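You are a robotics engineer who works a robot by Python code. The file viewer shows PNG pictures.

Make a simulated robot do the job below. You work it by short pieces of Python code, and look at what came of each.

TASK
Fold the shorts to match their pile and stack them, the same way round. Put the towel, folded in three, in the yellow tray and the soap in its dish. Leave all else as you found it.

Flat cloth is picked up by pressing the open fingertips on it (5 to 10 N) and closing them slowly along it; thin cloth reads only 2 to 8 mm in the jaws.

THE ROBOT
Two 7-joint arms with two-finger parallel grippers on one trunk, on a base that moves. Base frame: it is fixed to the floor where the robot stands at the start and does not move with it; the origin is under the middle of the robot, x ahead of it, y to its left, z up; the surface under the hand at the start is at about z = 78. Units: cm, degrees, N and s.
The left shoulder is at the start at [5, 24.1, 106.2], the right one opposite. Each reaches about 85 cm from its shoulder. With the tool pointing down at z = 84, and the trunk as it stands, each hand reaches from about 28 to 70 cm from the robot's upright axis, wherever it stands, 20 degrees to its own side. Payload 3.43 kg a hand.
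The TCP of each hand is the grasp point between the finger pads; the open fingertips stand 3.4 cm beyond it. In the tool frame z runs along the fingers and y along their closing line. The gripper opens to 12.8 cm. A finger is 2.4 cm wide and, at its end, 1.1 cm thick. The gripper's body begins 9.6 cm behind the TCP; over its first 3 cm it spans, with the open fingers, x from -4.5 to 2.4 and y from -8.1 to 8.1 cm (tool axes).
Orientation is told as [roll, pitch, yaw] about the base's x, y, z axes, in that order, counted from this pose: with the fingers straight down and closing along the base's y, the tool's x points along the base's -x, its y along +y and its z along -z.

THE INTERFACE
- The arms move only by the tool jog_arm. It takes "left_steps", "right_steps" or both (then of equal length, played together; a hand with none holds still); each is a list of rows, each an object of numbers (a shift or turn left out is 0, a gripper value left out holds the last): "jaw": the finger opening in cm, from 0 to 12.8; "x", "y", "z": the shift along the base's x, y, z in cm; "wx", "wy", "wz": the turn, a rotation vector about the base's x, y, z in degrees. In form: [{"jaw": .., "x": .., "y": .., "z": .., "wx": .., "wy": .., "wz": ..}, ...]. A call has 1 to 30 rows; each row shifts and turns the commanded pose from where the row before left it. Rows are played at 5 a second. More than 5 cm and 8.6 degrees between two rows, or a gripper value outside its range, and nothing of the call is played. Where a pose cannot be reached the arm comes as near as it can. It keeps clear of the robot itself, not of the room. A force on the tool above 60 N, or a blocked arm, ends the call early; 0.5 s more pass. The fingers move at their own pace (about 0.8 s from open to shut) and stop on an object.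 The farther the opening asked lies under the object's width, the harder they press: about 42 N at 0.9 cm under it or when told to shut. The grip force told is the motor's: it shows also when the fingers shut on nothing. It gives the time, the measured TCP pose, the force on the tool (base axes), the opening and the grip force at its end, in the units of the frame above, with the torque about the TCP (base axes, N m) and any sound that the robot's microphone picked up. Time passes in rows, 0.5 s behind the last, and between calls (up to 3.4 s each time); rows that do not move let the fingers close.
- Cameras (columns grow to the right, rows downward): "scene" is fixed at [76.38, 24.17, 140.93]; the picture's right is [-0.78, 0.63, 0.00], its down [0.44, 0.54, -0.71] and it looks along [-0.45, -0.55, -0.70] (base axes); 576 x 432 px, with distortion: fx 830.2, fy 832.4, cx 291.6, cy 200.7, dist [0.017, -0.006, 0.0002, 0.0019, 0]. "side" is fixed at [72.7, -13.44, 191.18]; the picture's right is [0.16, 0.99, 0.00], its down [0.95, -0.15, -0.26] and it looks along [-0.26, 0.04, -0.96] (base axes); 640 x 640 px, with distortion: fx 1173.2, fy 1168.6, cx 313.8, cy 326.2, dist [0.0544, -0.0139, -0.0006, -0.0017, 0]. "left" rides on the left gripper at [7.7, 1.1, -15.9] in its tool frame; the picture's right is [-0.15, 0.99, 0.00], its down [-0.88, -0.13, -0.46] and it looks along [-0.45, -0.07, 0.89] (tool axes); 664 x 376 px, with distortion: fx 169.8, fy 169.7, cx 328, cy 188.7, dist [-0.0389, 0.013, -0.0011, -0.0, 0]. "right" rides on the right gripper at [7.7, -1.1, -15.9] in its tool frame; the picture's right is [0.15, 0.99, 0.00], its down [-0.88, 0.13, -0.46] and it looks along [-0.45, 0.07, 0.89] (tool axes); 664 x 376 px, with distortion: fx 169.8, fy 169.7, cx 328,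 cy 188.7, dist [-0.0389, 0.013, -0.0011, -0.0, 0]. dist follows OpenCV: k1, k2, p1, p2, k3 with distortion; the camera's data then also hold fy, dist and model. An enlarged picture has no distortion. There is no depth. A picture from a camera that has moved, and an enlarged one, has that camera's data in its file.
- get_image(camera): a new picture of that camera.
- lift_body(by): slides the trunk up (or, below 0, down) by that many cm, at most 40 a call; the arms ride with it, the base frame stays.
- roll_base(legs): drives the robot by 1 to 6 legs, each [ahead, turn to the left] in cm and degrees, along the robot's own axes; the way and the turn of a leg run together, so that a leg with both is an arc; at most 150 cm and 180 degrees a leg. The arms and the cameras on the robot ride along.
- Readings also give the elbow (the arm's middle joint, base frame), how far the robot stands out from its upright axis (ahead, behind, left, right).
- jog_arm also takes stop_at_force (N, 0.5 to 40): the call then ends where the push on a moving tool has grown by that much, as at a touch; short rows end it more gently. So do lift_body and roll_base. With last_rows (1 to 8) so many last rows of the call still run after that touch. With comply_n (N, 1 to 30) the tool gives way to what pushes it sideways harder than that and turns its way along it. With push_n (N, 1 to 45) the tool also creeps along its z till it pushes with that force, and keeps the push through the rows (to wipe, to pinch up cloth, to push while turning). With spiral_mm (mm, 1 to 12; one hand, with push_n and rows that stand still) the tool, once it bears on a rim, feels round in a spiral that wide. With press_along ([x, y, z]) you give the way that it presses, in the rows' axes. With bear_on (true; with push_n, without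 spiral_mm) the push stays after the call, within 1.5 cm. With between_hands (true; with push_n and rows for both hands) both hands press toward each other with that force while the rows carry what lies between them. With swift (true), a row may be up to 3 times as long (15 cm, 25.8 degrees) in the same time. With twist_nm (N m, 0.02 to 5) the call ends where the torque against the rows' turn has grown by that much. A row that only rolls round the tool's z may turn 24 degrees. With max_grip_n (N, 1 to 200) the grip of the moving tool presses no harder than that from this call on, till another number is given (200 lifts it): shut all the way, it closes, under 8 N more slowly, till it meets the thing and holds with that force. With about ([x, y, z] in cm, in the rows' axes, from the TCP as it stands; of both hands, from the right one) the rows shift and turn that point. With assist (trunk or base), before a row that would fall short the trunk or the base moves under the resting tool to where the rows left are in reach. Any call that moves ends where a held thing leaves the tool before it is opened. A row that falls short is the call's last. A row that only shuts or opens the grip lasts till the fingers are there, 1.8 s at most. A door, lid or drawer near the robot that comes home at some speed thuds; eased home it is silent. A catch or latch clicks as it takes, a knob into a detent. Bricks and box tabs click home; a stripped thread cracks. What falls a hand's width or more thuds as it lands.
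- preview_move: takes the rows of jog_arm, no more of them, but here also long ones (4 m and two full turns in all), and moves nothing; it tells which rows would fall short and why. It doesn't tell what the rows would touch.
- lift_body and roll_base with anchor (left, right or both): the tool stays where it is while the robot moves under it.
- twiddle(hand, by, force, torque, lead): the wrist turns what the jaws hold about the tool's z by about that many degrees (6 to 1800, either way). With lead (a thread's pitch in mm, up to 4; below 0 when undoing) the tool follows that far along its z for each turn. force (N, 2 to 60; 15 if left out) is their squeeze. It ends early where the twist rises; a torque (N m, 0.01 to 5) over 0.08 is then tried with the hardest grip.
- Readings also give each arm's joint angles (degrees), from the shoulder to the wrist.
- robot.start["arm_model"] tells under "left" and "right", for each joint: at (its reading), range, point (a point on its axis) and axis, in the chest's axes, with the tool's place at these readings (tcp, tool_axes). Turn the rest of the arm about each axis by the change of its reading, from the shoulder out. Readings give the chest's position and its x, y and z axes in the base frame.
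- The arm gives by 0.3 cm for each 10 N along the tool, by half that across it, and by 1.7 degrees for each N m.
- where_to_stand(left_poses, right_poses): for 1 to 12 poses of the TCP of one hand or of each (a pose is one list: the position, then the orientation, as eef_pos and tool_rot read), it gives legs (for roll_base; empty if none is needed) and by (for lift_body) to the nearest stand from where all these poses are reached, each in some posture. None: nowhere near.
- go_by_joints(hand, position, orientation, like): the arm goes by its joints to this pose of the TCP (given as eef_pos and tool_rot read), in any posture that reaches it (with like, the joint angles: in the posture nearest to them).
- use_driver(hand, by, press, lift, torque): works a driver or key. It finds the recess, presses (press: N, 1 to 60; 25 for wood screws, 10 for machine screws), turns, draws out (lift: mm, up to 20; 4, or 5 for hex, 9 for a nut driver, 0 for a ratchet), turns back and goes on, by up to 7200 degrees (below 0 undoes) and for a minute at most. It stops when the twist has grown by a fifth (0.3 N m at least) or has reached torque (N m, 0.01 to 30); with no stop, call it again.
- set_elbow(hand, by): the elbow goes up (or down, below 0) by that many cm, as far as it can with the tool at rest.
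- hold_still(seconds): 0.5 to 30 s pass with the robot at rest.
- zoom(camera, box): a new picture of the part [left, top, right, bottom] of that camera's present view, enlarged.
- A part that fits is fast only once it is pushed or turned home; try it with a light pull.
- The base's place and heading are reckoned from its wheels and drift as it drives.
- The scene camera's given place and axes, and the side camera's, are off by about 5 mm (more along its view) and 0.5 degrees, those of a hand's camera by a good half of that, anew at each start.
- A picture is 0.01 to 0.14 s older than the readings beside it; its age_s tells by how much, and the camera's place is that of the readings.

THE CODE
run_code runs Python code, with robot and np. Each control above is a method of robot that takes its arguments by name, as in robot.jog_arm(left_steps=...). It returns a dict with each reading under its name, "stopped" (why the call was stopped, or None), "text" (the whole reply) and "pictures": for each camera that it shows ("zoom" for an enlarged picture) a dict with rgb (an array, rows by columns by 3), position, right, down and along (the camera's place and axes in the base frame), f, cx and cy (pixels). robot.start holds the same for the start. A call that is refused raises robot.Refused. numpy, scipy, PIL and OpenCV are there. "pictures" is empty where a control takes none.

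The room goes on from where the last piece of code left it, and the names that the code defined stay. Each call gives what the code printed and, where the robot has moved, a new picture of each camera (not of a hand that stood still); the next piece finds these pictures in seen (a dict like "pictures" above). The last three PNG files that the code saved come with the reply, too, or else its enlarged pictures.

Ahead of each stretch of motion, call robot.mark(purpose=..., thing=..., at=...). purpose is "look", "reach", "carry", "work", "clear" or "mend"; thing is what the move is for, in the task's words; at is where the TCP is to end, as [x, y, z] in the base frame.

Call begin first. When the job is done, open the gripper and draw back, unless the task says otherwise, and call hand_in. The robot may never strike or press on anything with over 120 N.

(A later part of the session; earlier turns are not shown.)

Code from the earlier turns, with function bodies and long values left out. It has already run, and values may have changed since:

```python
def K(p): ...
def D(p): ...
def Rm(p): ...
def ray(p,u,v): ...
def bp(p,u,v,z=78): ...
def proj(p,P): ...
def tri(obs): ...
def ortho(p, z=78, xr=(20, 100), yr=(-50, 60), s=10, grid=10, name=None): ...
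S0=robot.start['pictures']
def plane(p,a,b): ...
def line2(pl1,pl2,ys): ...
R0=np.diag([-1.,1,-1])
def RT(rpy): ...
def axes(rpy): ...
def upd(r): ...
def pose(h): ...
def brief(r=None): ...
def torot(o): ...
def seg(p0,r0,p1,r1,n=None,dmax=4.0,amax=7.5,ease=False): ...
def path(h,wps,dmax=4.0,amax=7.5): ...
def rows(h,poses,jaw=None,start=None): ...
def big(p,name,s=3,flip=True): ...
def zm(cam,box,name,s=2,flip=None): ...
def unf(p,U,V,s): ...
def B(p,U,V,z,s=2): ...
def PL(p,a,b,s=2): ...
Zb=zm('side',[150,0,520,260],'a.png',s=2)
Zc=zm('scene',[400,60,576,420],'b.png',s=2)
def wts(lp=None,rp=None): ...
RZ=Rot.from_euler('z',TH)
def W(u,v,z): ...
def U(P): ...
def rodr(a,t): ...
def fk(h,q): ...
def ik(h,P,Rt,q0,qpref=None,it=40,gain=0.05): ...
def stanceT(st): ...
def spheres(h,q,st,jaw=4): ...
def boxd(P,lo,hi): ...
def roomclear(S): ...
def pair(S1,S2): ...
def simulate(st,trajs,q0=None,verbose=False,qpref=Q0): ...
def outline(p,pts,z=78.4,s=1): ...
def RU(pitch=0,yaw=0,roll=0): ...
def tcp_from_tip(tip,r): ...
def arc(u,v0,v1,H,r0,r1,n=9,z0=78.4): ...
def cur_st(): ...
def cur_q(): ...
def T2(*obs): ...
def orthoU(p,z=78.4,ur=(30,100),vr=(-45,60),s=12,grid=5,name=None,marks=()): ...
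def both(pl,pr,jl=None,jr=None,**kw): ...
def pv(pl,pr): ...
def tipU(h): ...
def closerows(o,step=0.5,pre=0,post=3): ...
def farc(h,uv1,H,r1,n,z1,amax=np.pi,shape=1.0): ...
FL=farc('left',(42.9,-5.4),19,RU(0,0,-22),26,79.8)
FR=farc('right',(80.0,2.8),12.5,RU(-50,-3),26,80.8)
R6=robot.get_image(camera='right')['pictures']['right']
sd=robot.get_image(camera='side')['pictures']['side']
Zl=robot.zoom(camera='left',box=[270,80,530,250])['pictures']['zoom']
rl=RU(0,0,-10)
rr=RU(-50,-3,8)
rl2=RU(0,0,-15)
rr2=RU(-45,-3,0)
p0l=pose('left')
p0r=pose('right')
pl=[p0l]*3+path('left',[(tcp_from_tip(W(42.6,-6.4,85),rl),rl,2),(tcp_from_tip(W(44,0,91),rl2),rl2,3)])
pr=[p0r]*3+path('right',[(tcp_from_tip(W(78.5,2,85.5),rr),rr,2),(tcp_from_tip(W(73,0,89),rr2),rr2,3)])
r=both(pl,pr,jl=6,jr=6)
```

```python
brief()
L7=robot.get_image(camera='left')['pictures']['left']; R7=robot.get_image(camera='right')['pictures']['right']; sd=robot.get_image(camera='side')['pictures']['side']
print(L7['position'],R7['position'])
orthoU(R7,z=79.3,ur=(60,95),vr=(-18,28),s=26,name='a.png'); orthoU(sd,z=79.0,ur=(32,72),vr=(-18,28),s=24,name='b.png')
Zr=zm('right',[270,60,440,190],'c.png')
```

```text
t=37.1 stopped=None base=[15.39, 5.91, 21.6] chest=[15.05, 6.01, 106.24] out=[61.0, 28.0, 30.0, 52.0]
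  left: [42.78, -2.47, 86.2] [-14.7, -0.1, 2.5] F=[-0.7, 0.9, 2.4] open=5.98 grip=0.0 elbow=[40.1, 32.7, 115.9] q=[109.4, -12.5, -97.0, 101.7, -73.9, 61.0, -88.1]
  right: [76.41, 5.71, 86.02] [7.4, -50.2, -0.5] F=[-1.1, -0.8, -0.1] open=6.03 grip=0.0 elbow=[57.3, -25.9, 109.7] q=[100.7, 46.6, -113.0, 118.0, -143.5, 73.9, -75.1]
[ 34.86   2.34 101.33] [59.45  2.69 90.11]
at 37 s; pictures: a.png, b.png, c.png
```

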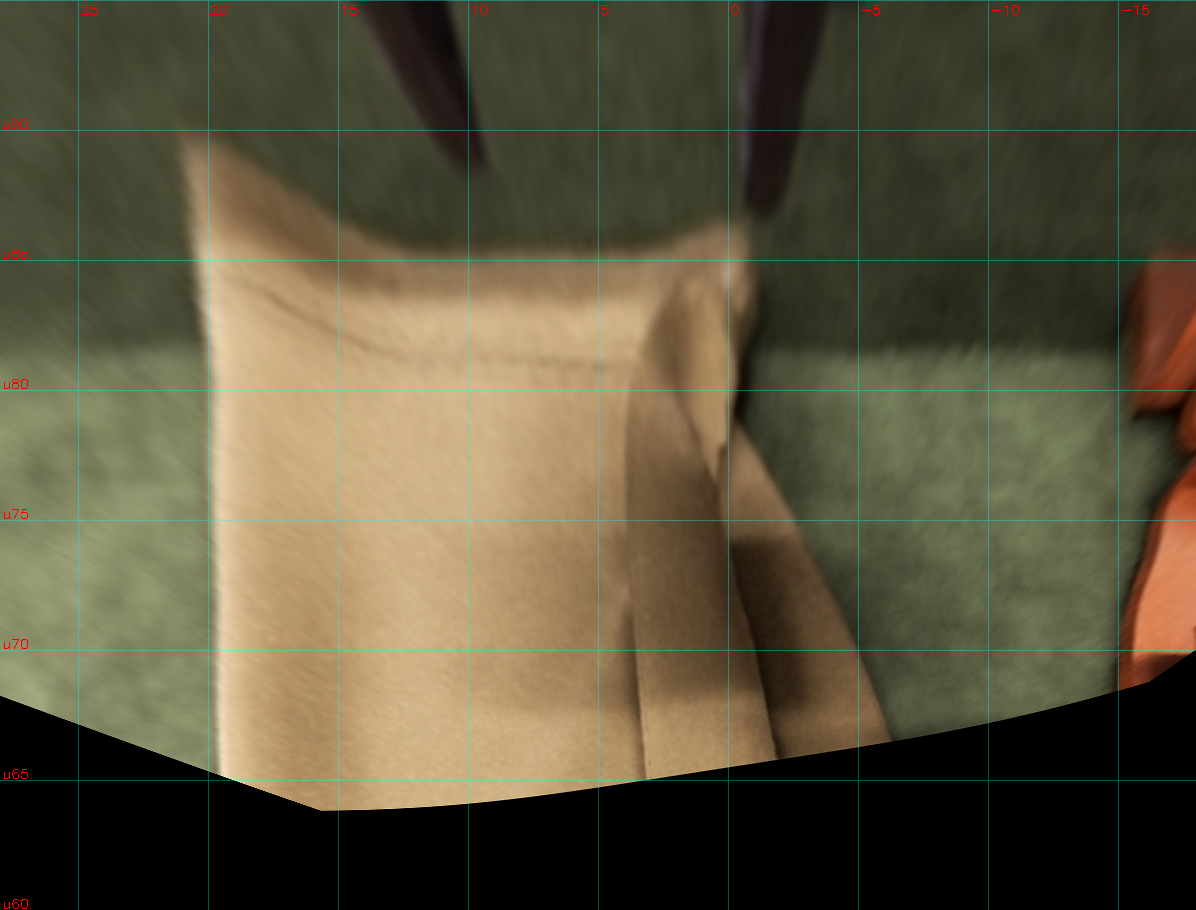

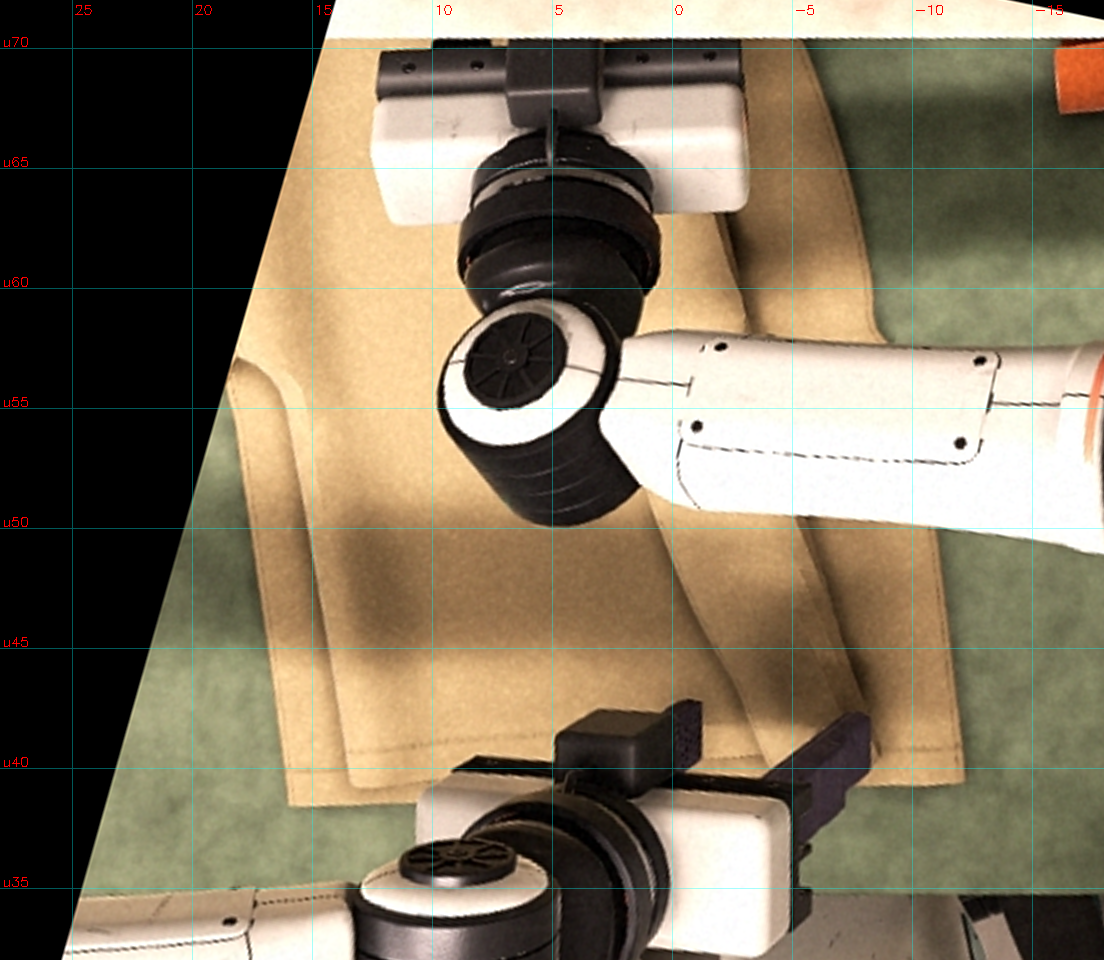

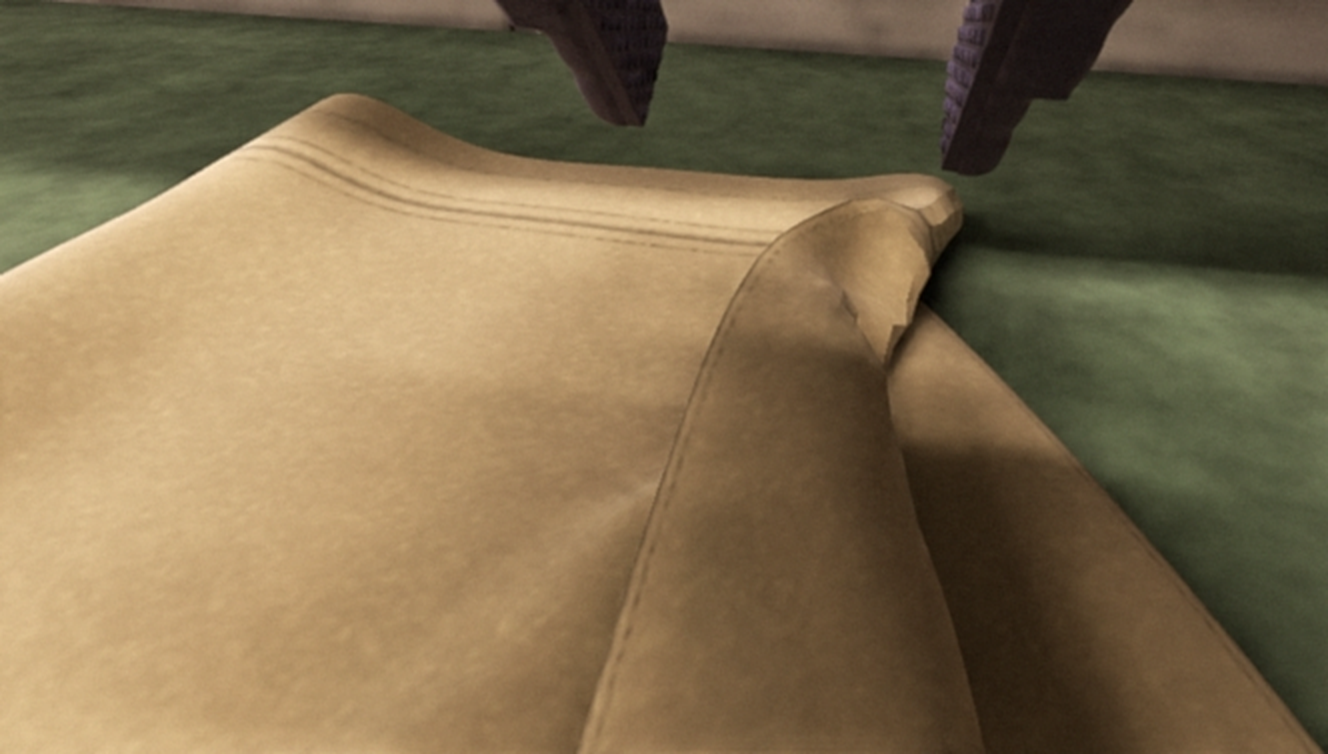

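```python
def tcp_from_finger(P,r,off):   # P: pad tip of the finger that lies 'off' along tool y
    A=r.as_matrix()@R0; return np.array(P)-3.4*A[:,2]-off*A[:,1]
def safe(pl,pr,jl=None,jr=None,**kw):
    t=pv(pl,pr)
    if 'every row is in reach' not in t: raise RuntimeError(t)
    r=both(pl,pr,jl,jr,**kw); brief(r); return r
def sim(pl,pr,verbose=False):
    tr={}
    n=max(len(pl or []),len(pr or []))
    tr['left']=pl if pl else [pose('left')]*n; tr['right']=pr if pr else [pose('right')]*n
    return simulate(cur_st(),tr,q0=cur_q(),qpref=None,verbose=verbose)[0]
rs=RU(-8,8,-12); JS=11.0
rl=RU(0,70)
pl=path('left',[(tcp_from_tip(W(45,8,90),RU(0,15,-10)),RU(0,15,-10),4),(tcp_from_tip(W(52,29,92),rl),rl,9)])
pr=path('right',[(tcp_from_tip(W(74,2,87),RU(-44,0,3)),RU(-44,0,3),3),(tcp_from_finger(W(62.5,7,81.5),rs,JS/2),rs,10)])
print(pv(pl,pr)); print(sim(pl,pr))
```

```text
every row is in reach
{'lerr': 0.0, 'lshelf': 11.6, 'lwall': 38.2, 'lq4': 102.3, 'llim': 16.5, 'rerr': 0.0, 'rshelf': 5.5, 'rwall': 9.6, 'rq4': 110.3, 'rlim': 23.5, 'pair': 0.9}
at 37 s; pictures: scene, side
```

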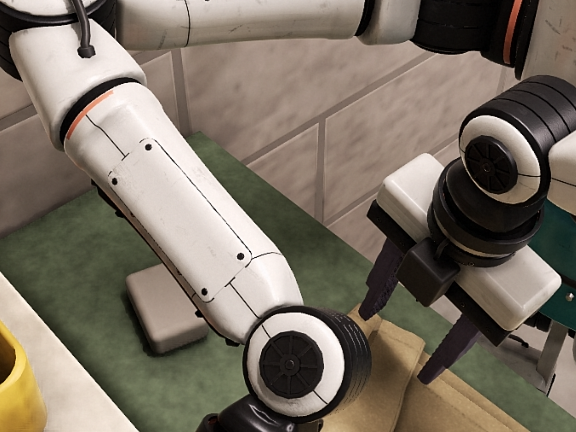

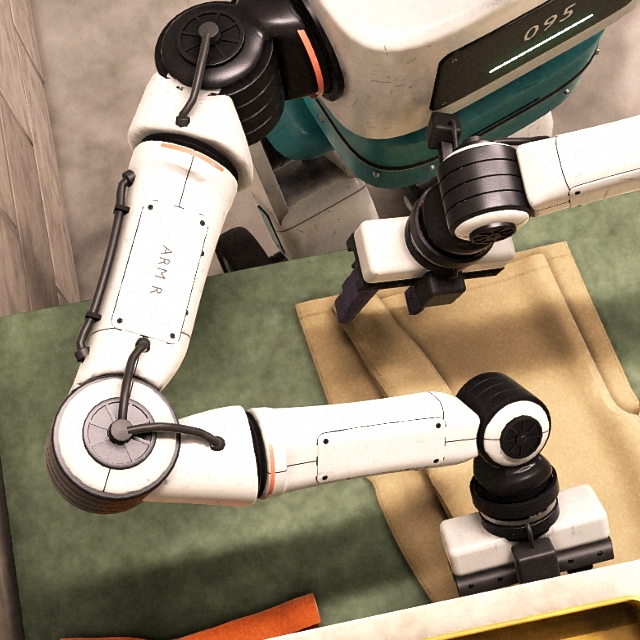

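```python
SW=[(62,6,79.6),(61.5,3.8,78.95),(61,1.5,78.95),(60,-1,79.5),(58.5,-4,80.2),(56.5,-8,80.2),(55,-11,80.5)]
sweep=[(tcp_from_finger(W(*q),rs,JS/2),rs) for q in SW]
print(simulate(cur_st(),{'right':pr+sweep},q0=cur_q(),qpref=None,verbose=False)[0])
def stU(u,v,hd,cz): b=W(u,v,0); return (b[0],b[1],hd+2.8,cz)
rD=RU(0,90)
def Rfw(pitch,yaw=0,spin=90): return RZ*RT([0,0,yaw])*RT([0,pitch,0])*RT([0,0,spin])
grip={'left':[(tcp_from_tip(W(60.5,15,78.6),rD),rD)],'right':[(tcp_from_tip(W(60.5,-6,78.6),rD),rD)]}
def lay(vl,vr,yl=0,yr=0):
    o={'left':[],'right':[]}
    for u,z,pt in [(58,135,-60),(75,143,-75),(93,141,-82),(83,129,-75),(73.5,119,-62)]:
        for h,v,y in(('left',vl,yl),('right',vr,yr)):
            r=Rfw(pt,y); o[h].append((tcp_from_tip(W(u,v,z),r),r))
    return o
for s in [(15.7,5.2,18.8),(17,18,10),(17,24,6),(17,30,3),(17,36,0)]:
    print(s,'sweep',simulate(stU(*s,106),{'right':sweep})[0])
    print('   grip',simulate(stU(*s,106),grip)[0])
    print('   lay',simulate(stU(*s,122),lay(49,28))[0])
```

```text
{'rerr': 0.2, 'rshelf': 5.5, 'rwall': -2.4, 'rq4': 110.3, 'rlim': 18.6}
(15.7, 5.2, 18.8) sweep {'rerr': 0.2, 'rshelf': 6.5, 'rwall': -2.5, 'rq4': 113.0, 'rlim': 15.1}
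   grip {'lerr': 0.0, 'lshelf': 5.5, 'lwall': 48.7, 'lq4': 77.7, 'llim': 25.1, 'rerr': 7.0, 'rshelf': 5.2, 'rwall': 3.5, 'rq4': 120.4, 'rlim': 2.0, 'pair': 5.8}
   lay {'lerr': 0.3, 'lshelf': 7.4, 'lwall': 68.1, 'lq4': 10.2, 'llim': 28.4, 'rerr': 15.7, 'rshelf': 7.4, 'rwall': 22.5, 'rq4': 12.1, 'rlim': 2.0, 'pair': 5.8}
(17, 18, 10) sweep {'rerr': 0.0, 'rshelf': 6.5, 'rwall': 3.3, 'rq4': 120.4, 'rlim': 18.3}
   grip {'lerr': 0.0, 'lshelf': 5.3, 'lwall': 48.7, 'lq4': 74.8, 'llim': 16.8, 'rerr': 13.6, 'rshelf': 5.4, 'rwall': 7.8, 'rq4': 119.1, 'rlim': 2.0, 'pair': 4.9}
   lay {'lerr': 0.0, 'lshelf': 7.4, 'lwall': 81.1, 'lq4': 63.5, 'llim': 20.7, 'rerr': 5.3, 'rshelf': 7.4, 'rwall': 33.6, 'rq4': 51.6, 'rlim': 2.0, 'pair': 5.8}
(17, 24, 6) sweep {'rerr': 0.0, 'rshelf': 6.6, 'rwall': 8.2, 'rq4': 119.7, 'rlim': 21.1}
   grip {'lerr': 0.0, 'lshelf': 5.3, 'lwall': 48.7, 'lq4': 67.4, 'llim': 10.9, 'rerr': 17.3, 'rshelf': 5.6, 'rwall': 11.6, 'rq4': 114.0, 'rlim': 2.0, 'pair': 4.2}
   lay {'lerr': 0.0, 'lshelf': 7.4, 'lwall': 82.7, 'lq4': 70.8, 'llim': 14.2, 'rerr': 4.1, 'rshelf': 7.4, 'rwall': 37.4, 'rq4': 59.6, 'rlim': 2.0, 'pair': 5.8}
(17, 30, 3) sweep {'rerr': 0.0, 'rshelf': 6.7, 'rwall': 13.6, 'rq4': 117.8, 'rlim': 15.0}
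   grip {'lerr': 0.0, 'lshelf': 5.3, 'lwall': 48.7, 'lq4': 55.1, 'llim': 2.4, 'rerr': 21.0, 'rshelf': 5.9, 'rwall': 16.1, 'rq4': 107.9, 'rlim': 2.0, 'pair': 3.7}
   lay {'lerr': 0.0, 'lshelf': 7.4, 'lwall': 82.7, 'lq4': 73.8, 'llim': 9.4, 'rerr': 4.3, 'rshelf': 7.4, 'rwall': 37.2, 'rq4': 66.1, 'rlim': 2.0, 'pair': 5.8}
(17, 36, 0) sweep {'rerr': 0.0, 'rshelf': 6.9, 'rwall': 19.3, 'rq4': 112.3, 'rlim': 3.7}
   grip {'lerr': 11.8, 'lshelf': 1.5, 'lwall': 55.4, 'lq4': 40.4, 'llim': 2.0, 'rerr': 24.7, 'rshelf': 6.1, 'rwall': 21.2, 'rq4': 99.6, 'rlim': 2.0, 'pair': 11.1}
   lay {'lerr': 0.0, 'lshelf': 7.4, 'lwall': 82.7, 'lq4': 74.5, 'llim': 7.1, 'rerr': 5.3, 'rshelf': 7.4, 'rwall': 37.0, 'rq4': 69.8, 'rlim': 2.0, 'pair': 4.7}
at 37 s; pictures: none, as the robot has not moved
```

```python
def Rfw(pitch,yaw=0,spin=90,roll=0): return RZ*RT([0,0,yaw])*RT([0,pitch,0])*RT([roll,0,0])*RT([0,0,spin])
def Dplan(sl,sr,rl_,rr_,vl=49,vr=27):
    g={'left':[],'right':[]};o={'left':[],'right':[]}
    for h,v,s_,ro in(('left',15.5,sl,rl_),('right',-6.5,sr,rr_)):
        for k in (0.3,0.6,1.0):
            r=Rfw(0,0,s_*k,ro); g[h].append((tcp_from_tip(W(60.5,v,78.6),r),r))
    for u,z,pt in [(56,125,-35),(58,140,-60),(75,143,-75),(93,141,-82),(83,129,-75),(73.5,119,-62)]:
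        for h,v,s_,ro in(('left',vl,sl,rl_),('right',vr,sr,rr_)):
            r=Rfw(pt,0,s_,ro); o[h].append((tcp_from_tip(W(u,v,z),r),r))
    return g,o
for s in [(17,24,6),(17,27,8)]:
  for sl,sr,rl_,rr_ in [(90,-90,-12,12),(90,-90,-18,8),(90,-90,-6,16)]:
    g,o=Dplan(sl,sr,rl_,rr_)
    a,og=simulate(stU(*s,106),g); b,ol=simulate(stU(*s,122),o,q0={h:og[h][-1][0] for h in og})
    print(s,sl,sr,rl_,rr_,'\n  ',{k:round(v,1) for k,v in a.items()},'\n  ',b)
rl=RU(0,75); rr=RU(-15,20,-8)
pl=path('left',[(tcp_from_tip(W(44,9,90),RU(0,18,-10)),RU(0,18,-10),4),(tcp_from_tip(W(44,42,94),rl),rl,9)])
pr=path('right',[(tcp_from_tip(W(75,3,87),RU(-48,0,3)),RU(-48,0,3),4),(tcp_from_tip(W(62,17,91),rr),rr,9)])
print(pv(pl,pr)); print(sim(pl,pr))
```

```text
(17, 24, 6) 90 -90 -12 12 
   {'lerr': 0.0, 'lshelf': 5.7, 'lwall': 53.6, 'lq4': 79.8, 'llim': 22.3, 'rerr': 0.0, 'rshelf': 6.4, 'rwall': 9.9, 'rq4': 110.2, 'rlim': 34.3, 'pair': 9.2} 
   {'lerr': 0.0, 'lshelf': 7.2, 'lwall': 87.0, 'lq4': 67.7, 'llim': 19.7, 'rerr': 0.0, 'rshelf': 7.2, 'rwall': 30.8, 'rq4': 69.6, 'rlim': 14.2, 'pair': 9.2}
(17, 24, 6) 90 -90 -18 8 
   {'lerr': 0.0, 'lshelf': 6.2, 'lwall': 55.9, 'lq4': 84.3, 'llim': 27.0, 'rerr': 0.0, 'rshelf': 6.1, 'rwall': 10.3, 'rq4': 111.6, 'rlim': 31.9, 'pair': 10.0} 
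   {'lerr': 0.0, 'lshelf': 7.1, 'lwall': 87.0, 'lq4': 63.9, 'llim': 24.4, 'rerr': 0.0, 'rshelf': 7.3, 'rwall': 32.4, 'rq4': 67.7, 'rlim': 14.4, 'pair': 10.0}
(17, 24, 6) 90 -90 -6 16 
   {'lerr': 0.0, 'lshelf': 5.4, 'lwall': 51.4, 'lq4': 74.6, 'llim': 17.3, 'rerr': 0.0, 'rshelf': 6.9, 'rwall': 9.6, 'rq4': 108.6, 'rlim': 36.5, 'pair': 8.5} 
   {'lerr': 0.0, 'lshelf': 7.3, 'lwall': 84.9, 'lq4': 70.0, 'llim': 15.4, 'rerr': 0.0, 'rshelf': 7.2, 'rwall': 29.2, 'rq4': 70.9, 'rlim': 14.7, 'pair': 8.5}
(17, 27, 8) 90 -90 -12 12 
   {'lerr': 0.0, 'lshelf': 5.7, 'lwall': 53.6, 'lq4': 71.6, 'llim': 14.1, 'rerr': 0.0, 'rshelf': 6.5, 'rwall': 12.5, 'rq4': 109.1, 'rlim': 33.1, 'pair': 9.2} 
   {'lerr': 0.0, 'lshelf': 7.2, 'lwall': 87.1, 'lq4': 65.8, 'llim': 20.8, 'rerr': 0.0, 'rshelf': 7.2, 'rwall': 30.9, 'rq4': 76.2, 'rlim': 15.2, 'pair': 9.2}
(17, 27, 8) 90 -90 -18 8 
   {'lerr': 0.0, 'lshelf': 6.2, 'lwall': 55.9, 'lq4': 76.8, 'llim': 19.0, 'rerr': 0.0, 'rshelf': 6.2, 'rwall': 12.7, 'rq4': 110.9, 'rlim': 31.1, 'pair': 10.0} 
   {'lerr': 0.0, 'lshelf': 7.1, 'lwall': 89.4, 'lq4': 62.4, 'llim': 25.5, 'rerr': 0.0, 'rshelf': 7.3, 'rwall': 32.5, 'rq4': 74.7, 'rlim': 13.6, 'pair': 10.0}
(17, 27, 8) 90 -90 -6 16 
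   {'lerr': 0.0, 'lshelf': 5.4, 'lwall': 51.4, 'lq4': 65.4, 'llim': 8.7, 'rerr': 0.0, 'rshelf': 7.0, 'rwall': 12.2, 'rq4': 107.1, 'rlim': 35.0, 'pair': 8.5} 
   {'lerr': 0.0, 'lshelf': 7.3, 'lwall': 84.9, 'lq4': 67.5, 'llim': 16.6, 'rerr': 0.0, 'rshelf': 7.2, 'rwall': 29.3, 'rq4': 77.0, 'rlim': 16.3, 'pair': 8.5}
every row is in reach
{'lerr': 0.0, 'lshelf': 19.1, 'lwall': 38.4, 'lq4': 107.4, 'llim': 17.0, 'rerr': 0.0, 'rshelf': 7.6, 'rwall': 10.0, 'rq4': 94.6, 'rlim': 22.7, 'pair': 2.5}
at 37 s; pictures: scene, side
```

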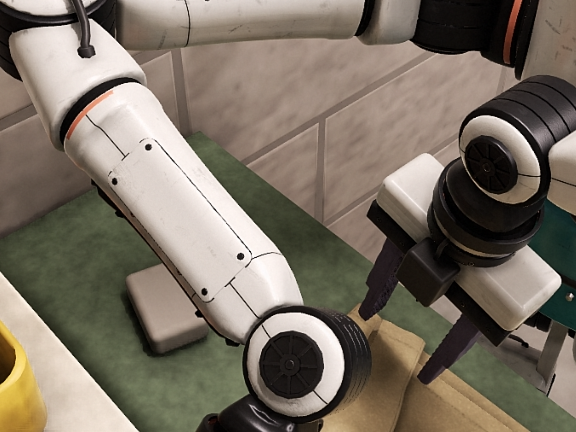

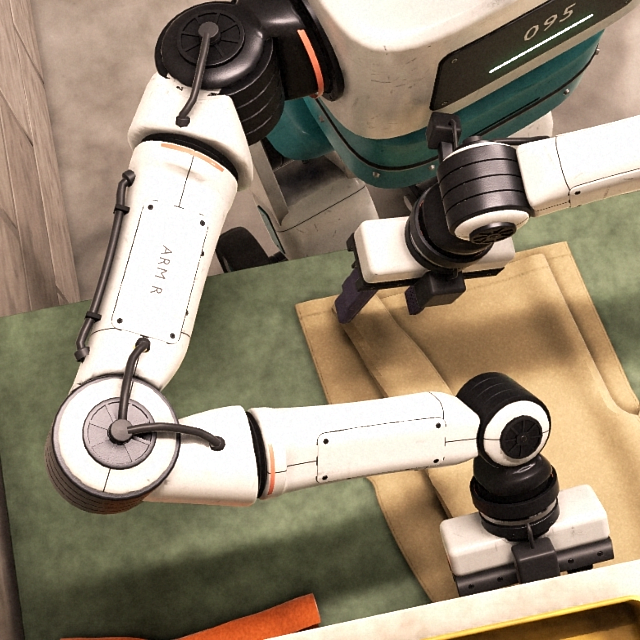

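```python
robot.mark(purpose='clear',thing='shorts',at=list(pr[-1][0]))
r=safe(pl,pr,jl=6,jr=11)
s0=S0['side']
for z in (62,68,74,80): print(z,np.round(bp(s0,178,2,z),1),np.round(bp(s0,490,30,z),1),np.round(bp(s0,222,10,z),1))
print('teal screws',tri([(Zb,470/2,108/2),(Zc,1034/2,125/2)]),tri([(Zb,1003/2,35/2),(Zc,1100/2,204/2)]),tri([(Zb,470/2,108/2),(Zc,1100/2,204/2)]),tri([(Zb,290/2,68/2),(Zc,1034/2,125/2)]))
print('thigh top',tri([(Zb,143/2,282/2),(Zc,945/2,413/2)]))
```

```text
t=40.8 stopped=None base=[15.39, 5.91, 21.6] chest=[15.04, 6.01, 106.19] out=[49.0, 28.0, 56.0, 35.0]
  left: [41.84, 44.14, 97.44] [-0.1, -0.1, 77.8] F=[-0.5, 1.2, 1.2] open=5.98 grip=0.1 elbow=[15.8, 58.7, 117.5] q=[128.4, 55.8, -108.1, 112.8, -65.4, 95.2, -69.3]
  right: [60.24, 20.1, 94.19] [-8.0, -14.7, 23.1] F=[-0.5, 0.1, 0.9] open=11.0 grip=0.1 elbow=[57.5, -9.0, 116.2] q=[109.4, 14.1, -93.6, 94.2, -87.2, 94.7, -101.4]
  >> left joints allow a turn about the tool's z of: [100.0, -250.0] | right joints allow a turn about the tool's z of: [270.0, -70.0]
62 [ -5.5 -18.   62. ] [ 4.2 19.1 62. ] [ -3.6 -12.8  62. ]
68 [ -1.9 -17.8  68. ] [ 7.3 17.6 68. ] [ -0.1 -12.8  68. ]
74 [  1.7 -17.5  74. ] [10.5 16.1 74. ] [  3.5 -12.8  74. ]
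80 [  5.4 -17.3  80. ] [13.7 14.6 80. ] [  7.  -12.9  80. ]
teal screws (array([18.11111229, -7.86552787, 92.38607   ]), [0.83, 0.83]) (array([ 26.68831934,   2.77143962, 101.90266456]), [4.06, 4.06]) (array([14.03929578, -7.02520047, 86.39641331]), [0.06, 0.06]) (array([ 12.08949249, -11.97343928,  86.54371229]), [0.1, 0.1])
thigh top (array([  2.75684709, -17.92504255,  57.30653718]), [0.01, 0.01])
at 41 s; pictures: scene, right, left, side
```

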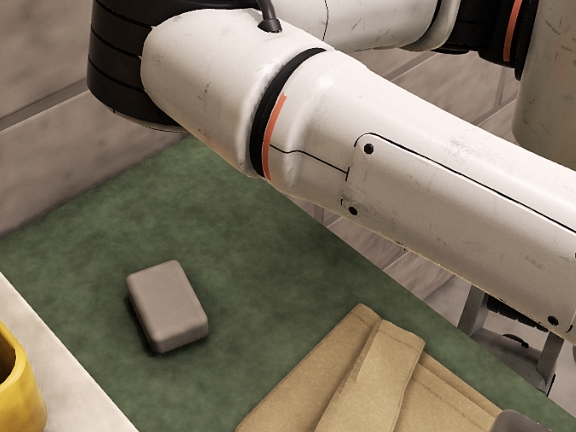

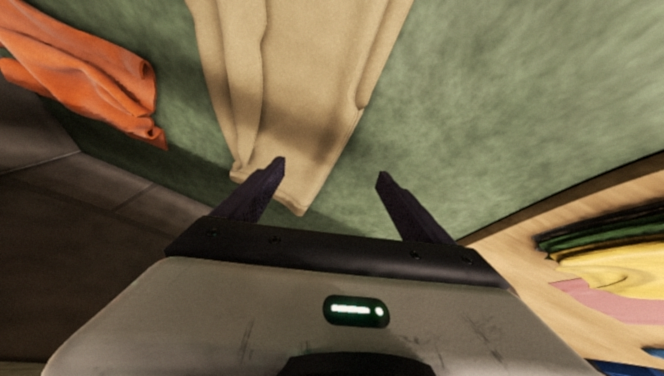

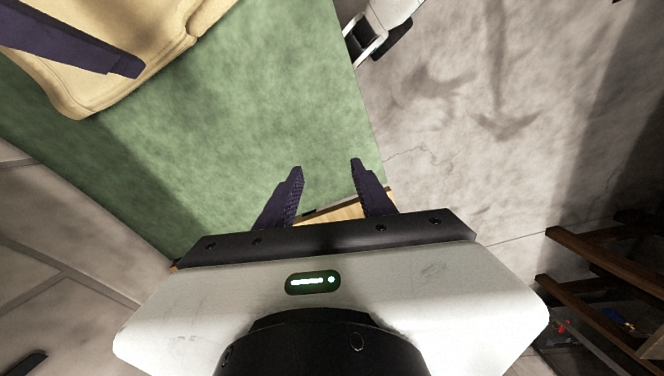

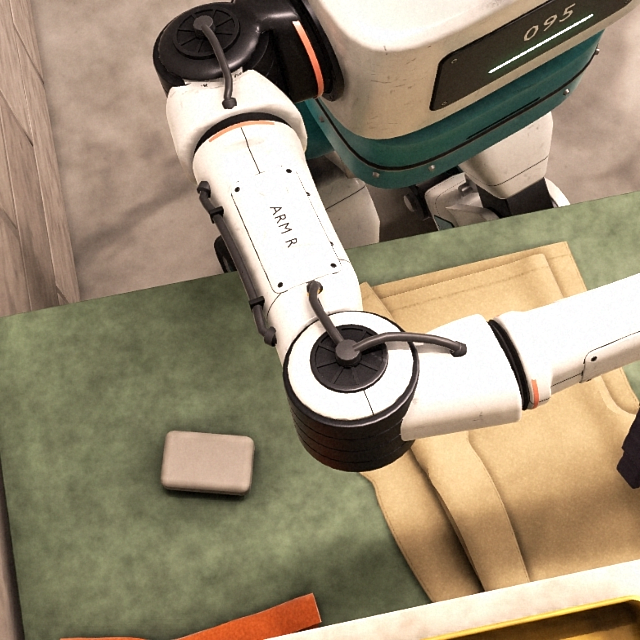

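```python
L8=seen['left']; R8=seen['right']
for q in [(546,232),(537,278),(560,340)]: print([np.round(U(bp(L8,*q,z)),0) for z in (0,50,90)])
def drive_sim(legs,n=8):
    x,y,h,cz=cur_st(); out=[]
    for a,t in legs:
        for k in range(n):
            hm=np.radians(h+t/n/2); x+=a/n*np.cos(hm); y+=a/n*np.sin(hm); h+=t/n; out.append((x,y,h,cz))
    q=cur_q(); res={'shelf':99,'wall':99,'table':99,'umin':99,'hip':-99}
    for s in out:
        for hh in q:
            S=spheres(hh,q[hh],s); c=roomclear(S)
            for k in c: res[k]=min(res[k],c[k])
            res['umin']=min(res['umin'],(U(S[:,:3])[:,0]-S[:,3]).min())
        Rb,tb=stanceT(s); body=np.array([[14.3,7,0],[14.3,-7,0],[12.3,12.3,0],[12.3,-12.3,0],[5,15,0],[5,-15,0],[-2,18.5,0],[-2,-18.5,0]])@Rb.T+tb
        res['hip']=max(res['hip'],U(body)[:,0].max())
    e=out[-1]; print('end',np.round(U([e[0],e[1],0])[:2],1),round(e[2]-2.8,1),{k:round(float(v),1) for k,v in res.items()})
legs=[[-6.5,68],[20.5,0],[6,-81]]; drive_sim(legs)
zm('left',[440,0,664,376],'a.png')
orthoU(R8,z=79.2,ur=(45,95),vr=(-18,28),s=22,name='b.png');
```

```text
[array([-97., 206.,   0.]), array([-36., 130.,  50.]), array([12., 70., 90.])]
[array([-98., 276.,   0.]), array([-37., 170.,  50.]), array([12., 85., 90.])]
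[array([-141.,  440.,    0.]), array([-61., 261.,  50.]), array([  3., 118.,  90.])]
end [16.9 24.7] 5.8 {'shelf': 5.7, 'wall': 24.2, 'table': 17.1, 'umin': -41.5, 'hip': 32.0}
at 41 s; pictures: a.png, b.png
```

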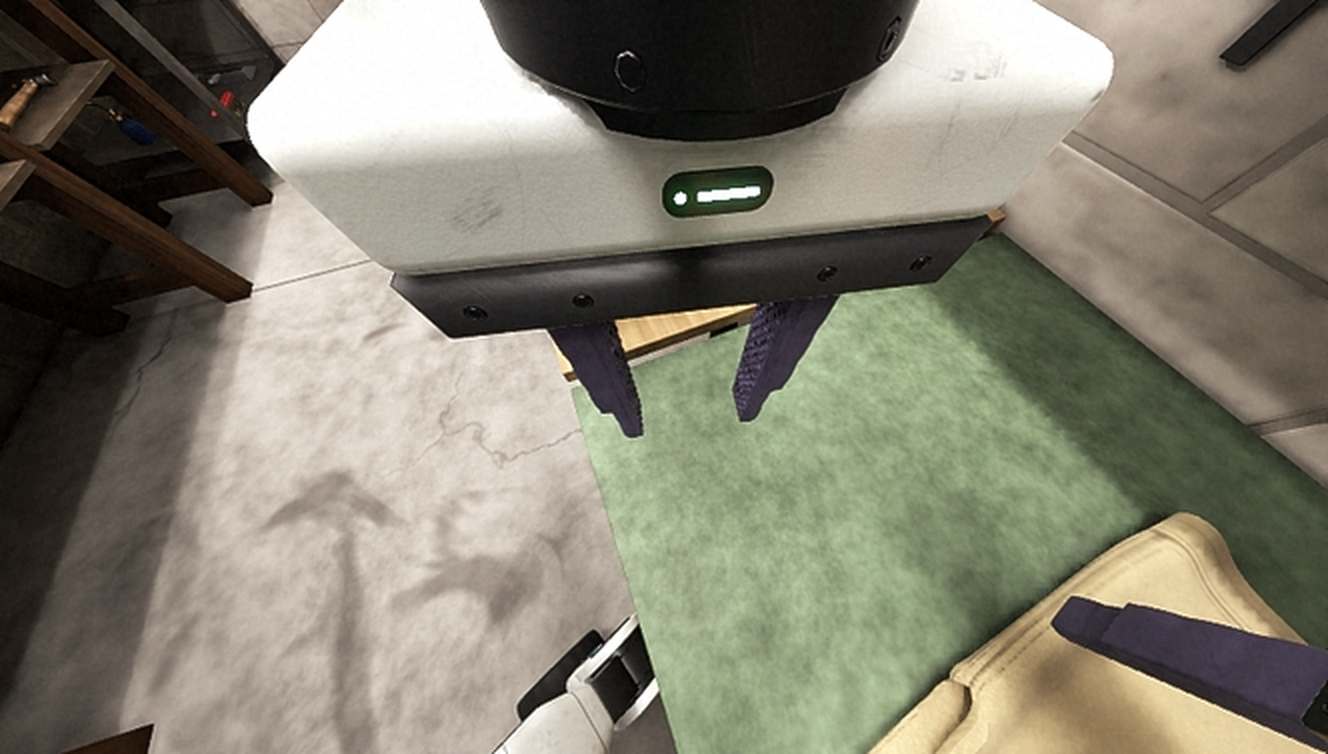

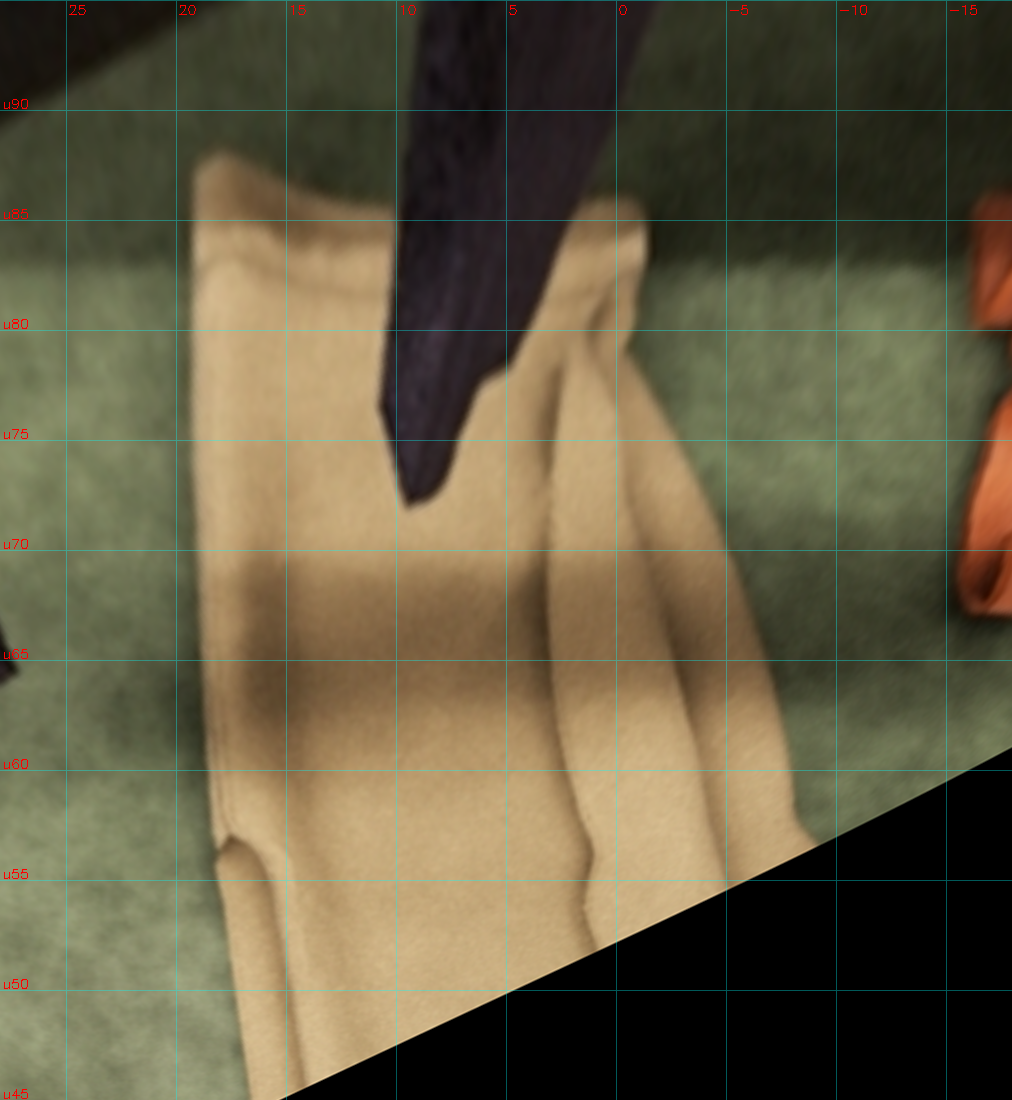

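```python
Zk=robot.zoom(camera='left',box=[440,0,664,376])['pictures']['zoom']
print([np.round(U(B(Zk,152,727,z)),0) for z in (0,40,75,90)])
zm('left',[540,0,664,60],'a.png');
```

```text
[array([-97.,  51.,   0.]), array([-48.,  45.,  40.]), array([-6., 40., 75.]), array([12., 38., 90.])]
at 41 s; pictures: a.png
```

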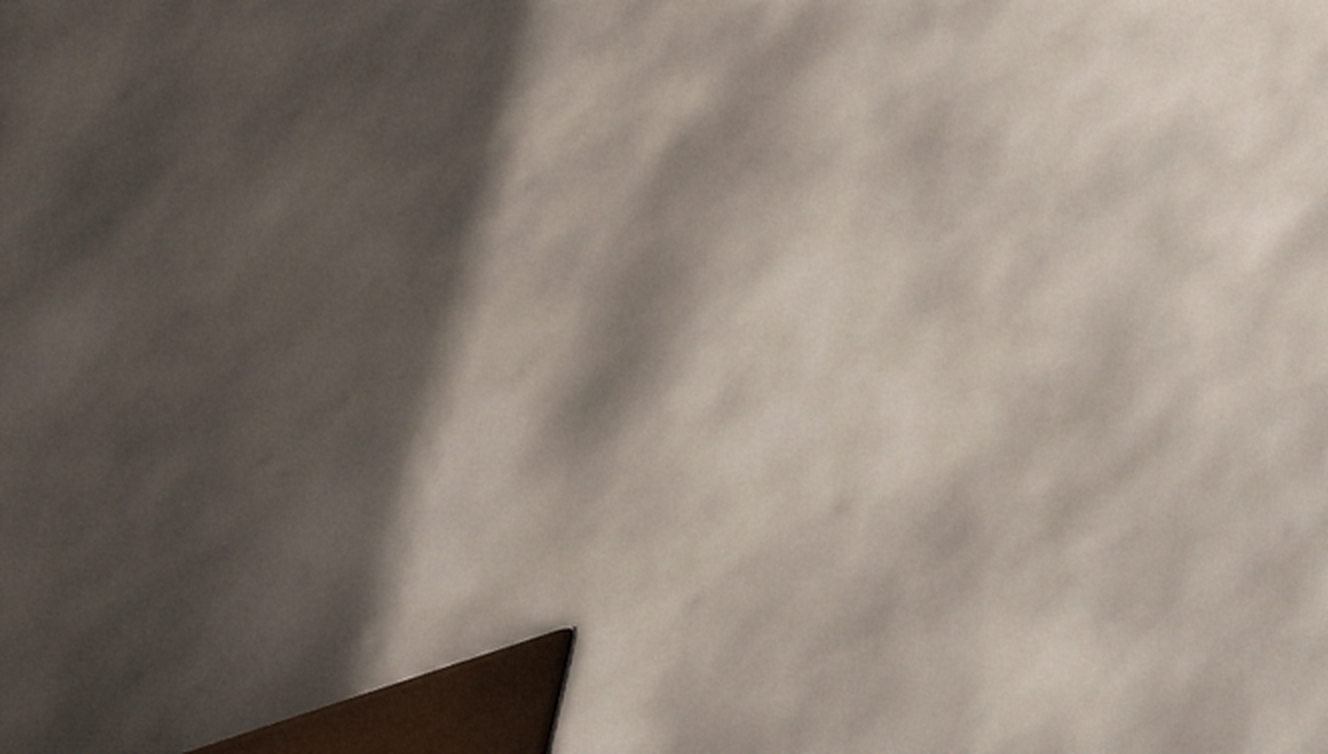

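```python
robot.mark(purpose='mend',thing='shorts, folded-back flap at the side seam',at=list(sweep[0][0]))
r=robot.roll_base(legs=legs); brief(r)
L9=robot.get_image(camera='left')['pictures']['left']; R9=robot.get_image(camera='right')['pictures']['right']; sd=robot.get_image(camera='side')['pictures']['side']
orthoU(R9,z=78.8,ur=(30,95),vr=(-25,60),s=14,name='a.png'); orthoU(sd,z=78.8,ur=(30,75),vr=(-25,28),s=18,name='b.png'); orthoU(L9,z=78.8,ur=(30,95),vr=(-25,60),s=14,name='c.png');
```

```text
t=49.1 stopped=None base=[15.26, 26.41, 10.2] chest=[15.29, 26.23, 106.19] out=[49.0, 28.0, 56.0, 35.0]
  left: [49.11, 58.24, 97.43] [-0.2, -0.1, 66.4] F=[-0.4, 1.3, 1.0] open=5.98 grip=0.0 elbow=[26.5, 77.8, 117.4] q=[128.3, 55.9, -107.9, 112.9, -65.5, 95.1, -69.2]
  right: [62.34, 31.04, 94.13] [-7.9, -14.7, 11.3] F=[-1.3, -0.1, -0.1] open=11.0 grip=0.1 elbow=[54.0, 3.1, 116.2] q=[109.3, 14.1, -93.6, 94.4, -87.2, 94.7, -100.9]
at 49 s; pictures: scene, right, left, side, a.png, b.png, c.png
```

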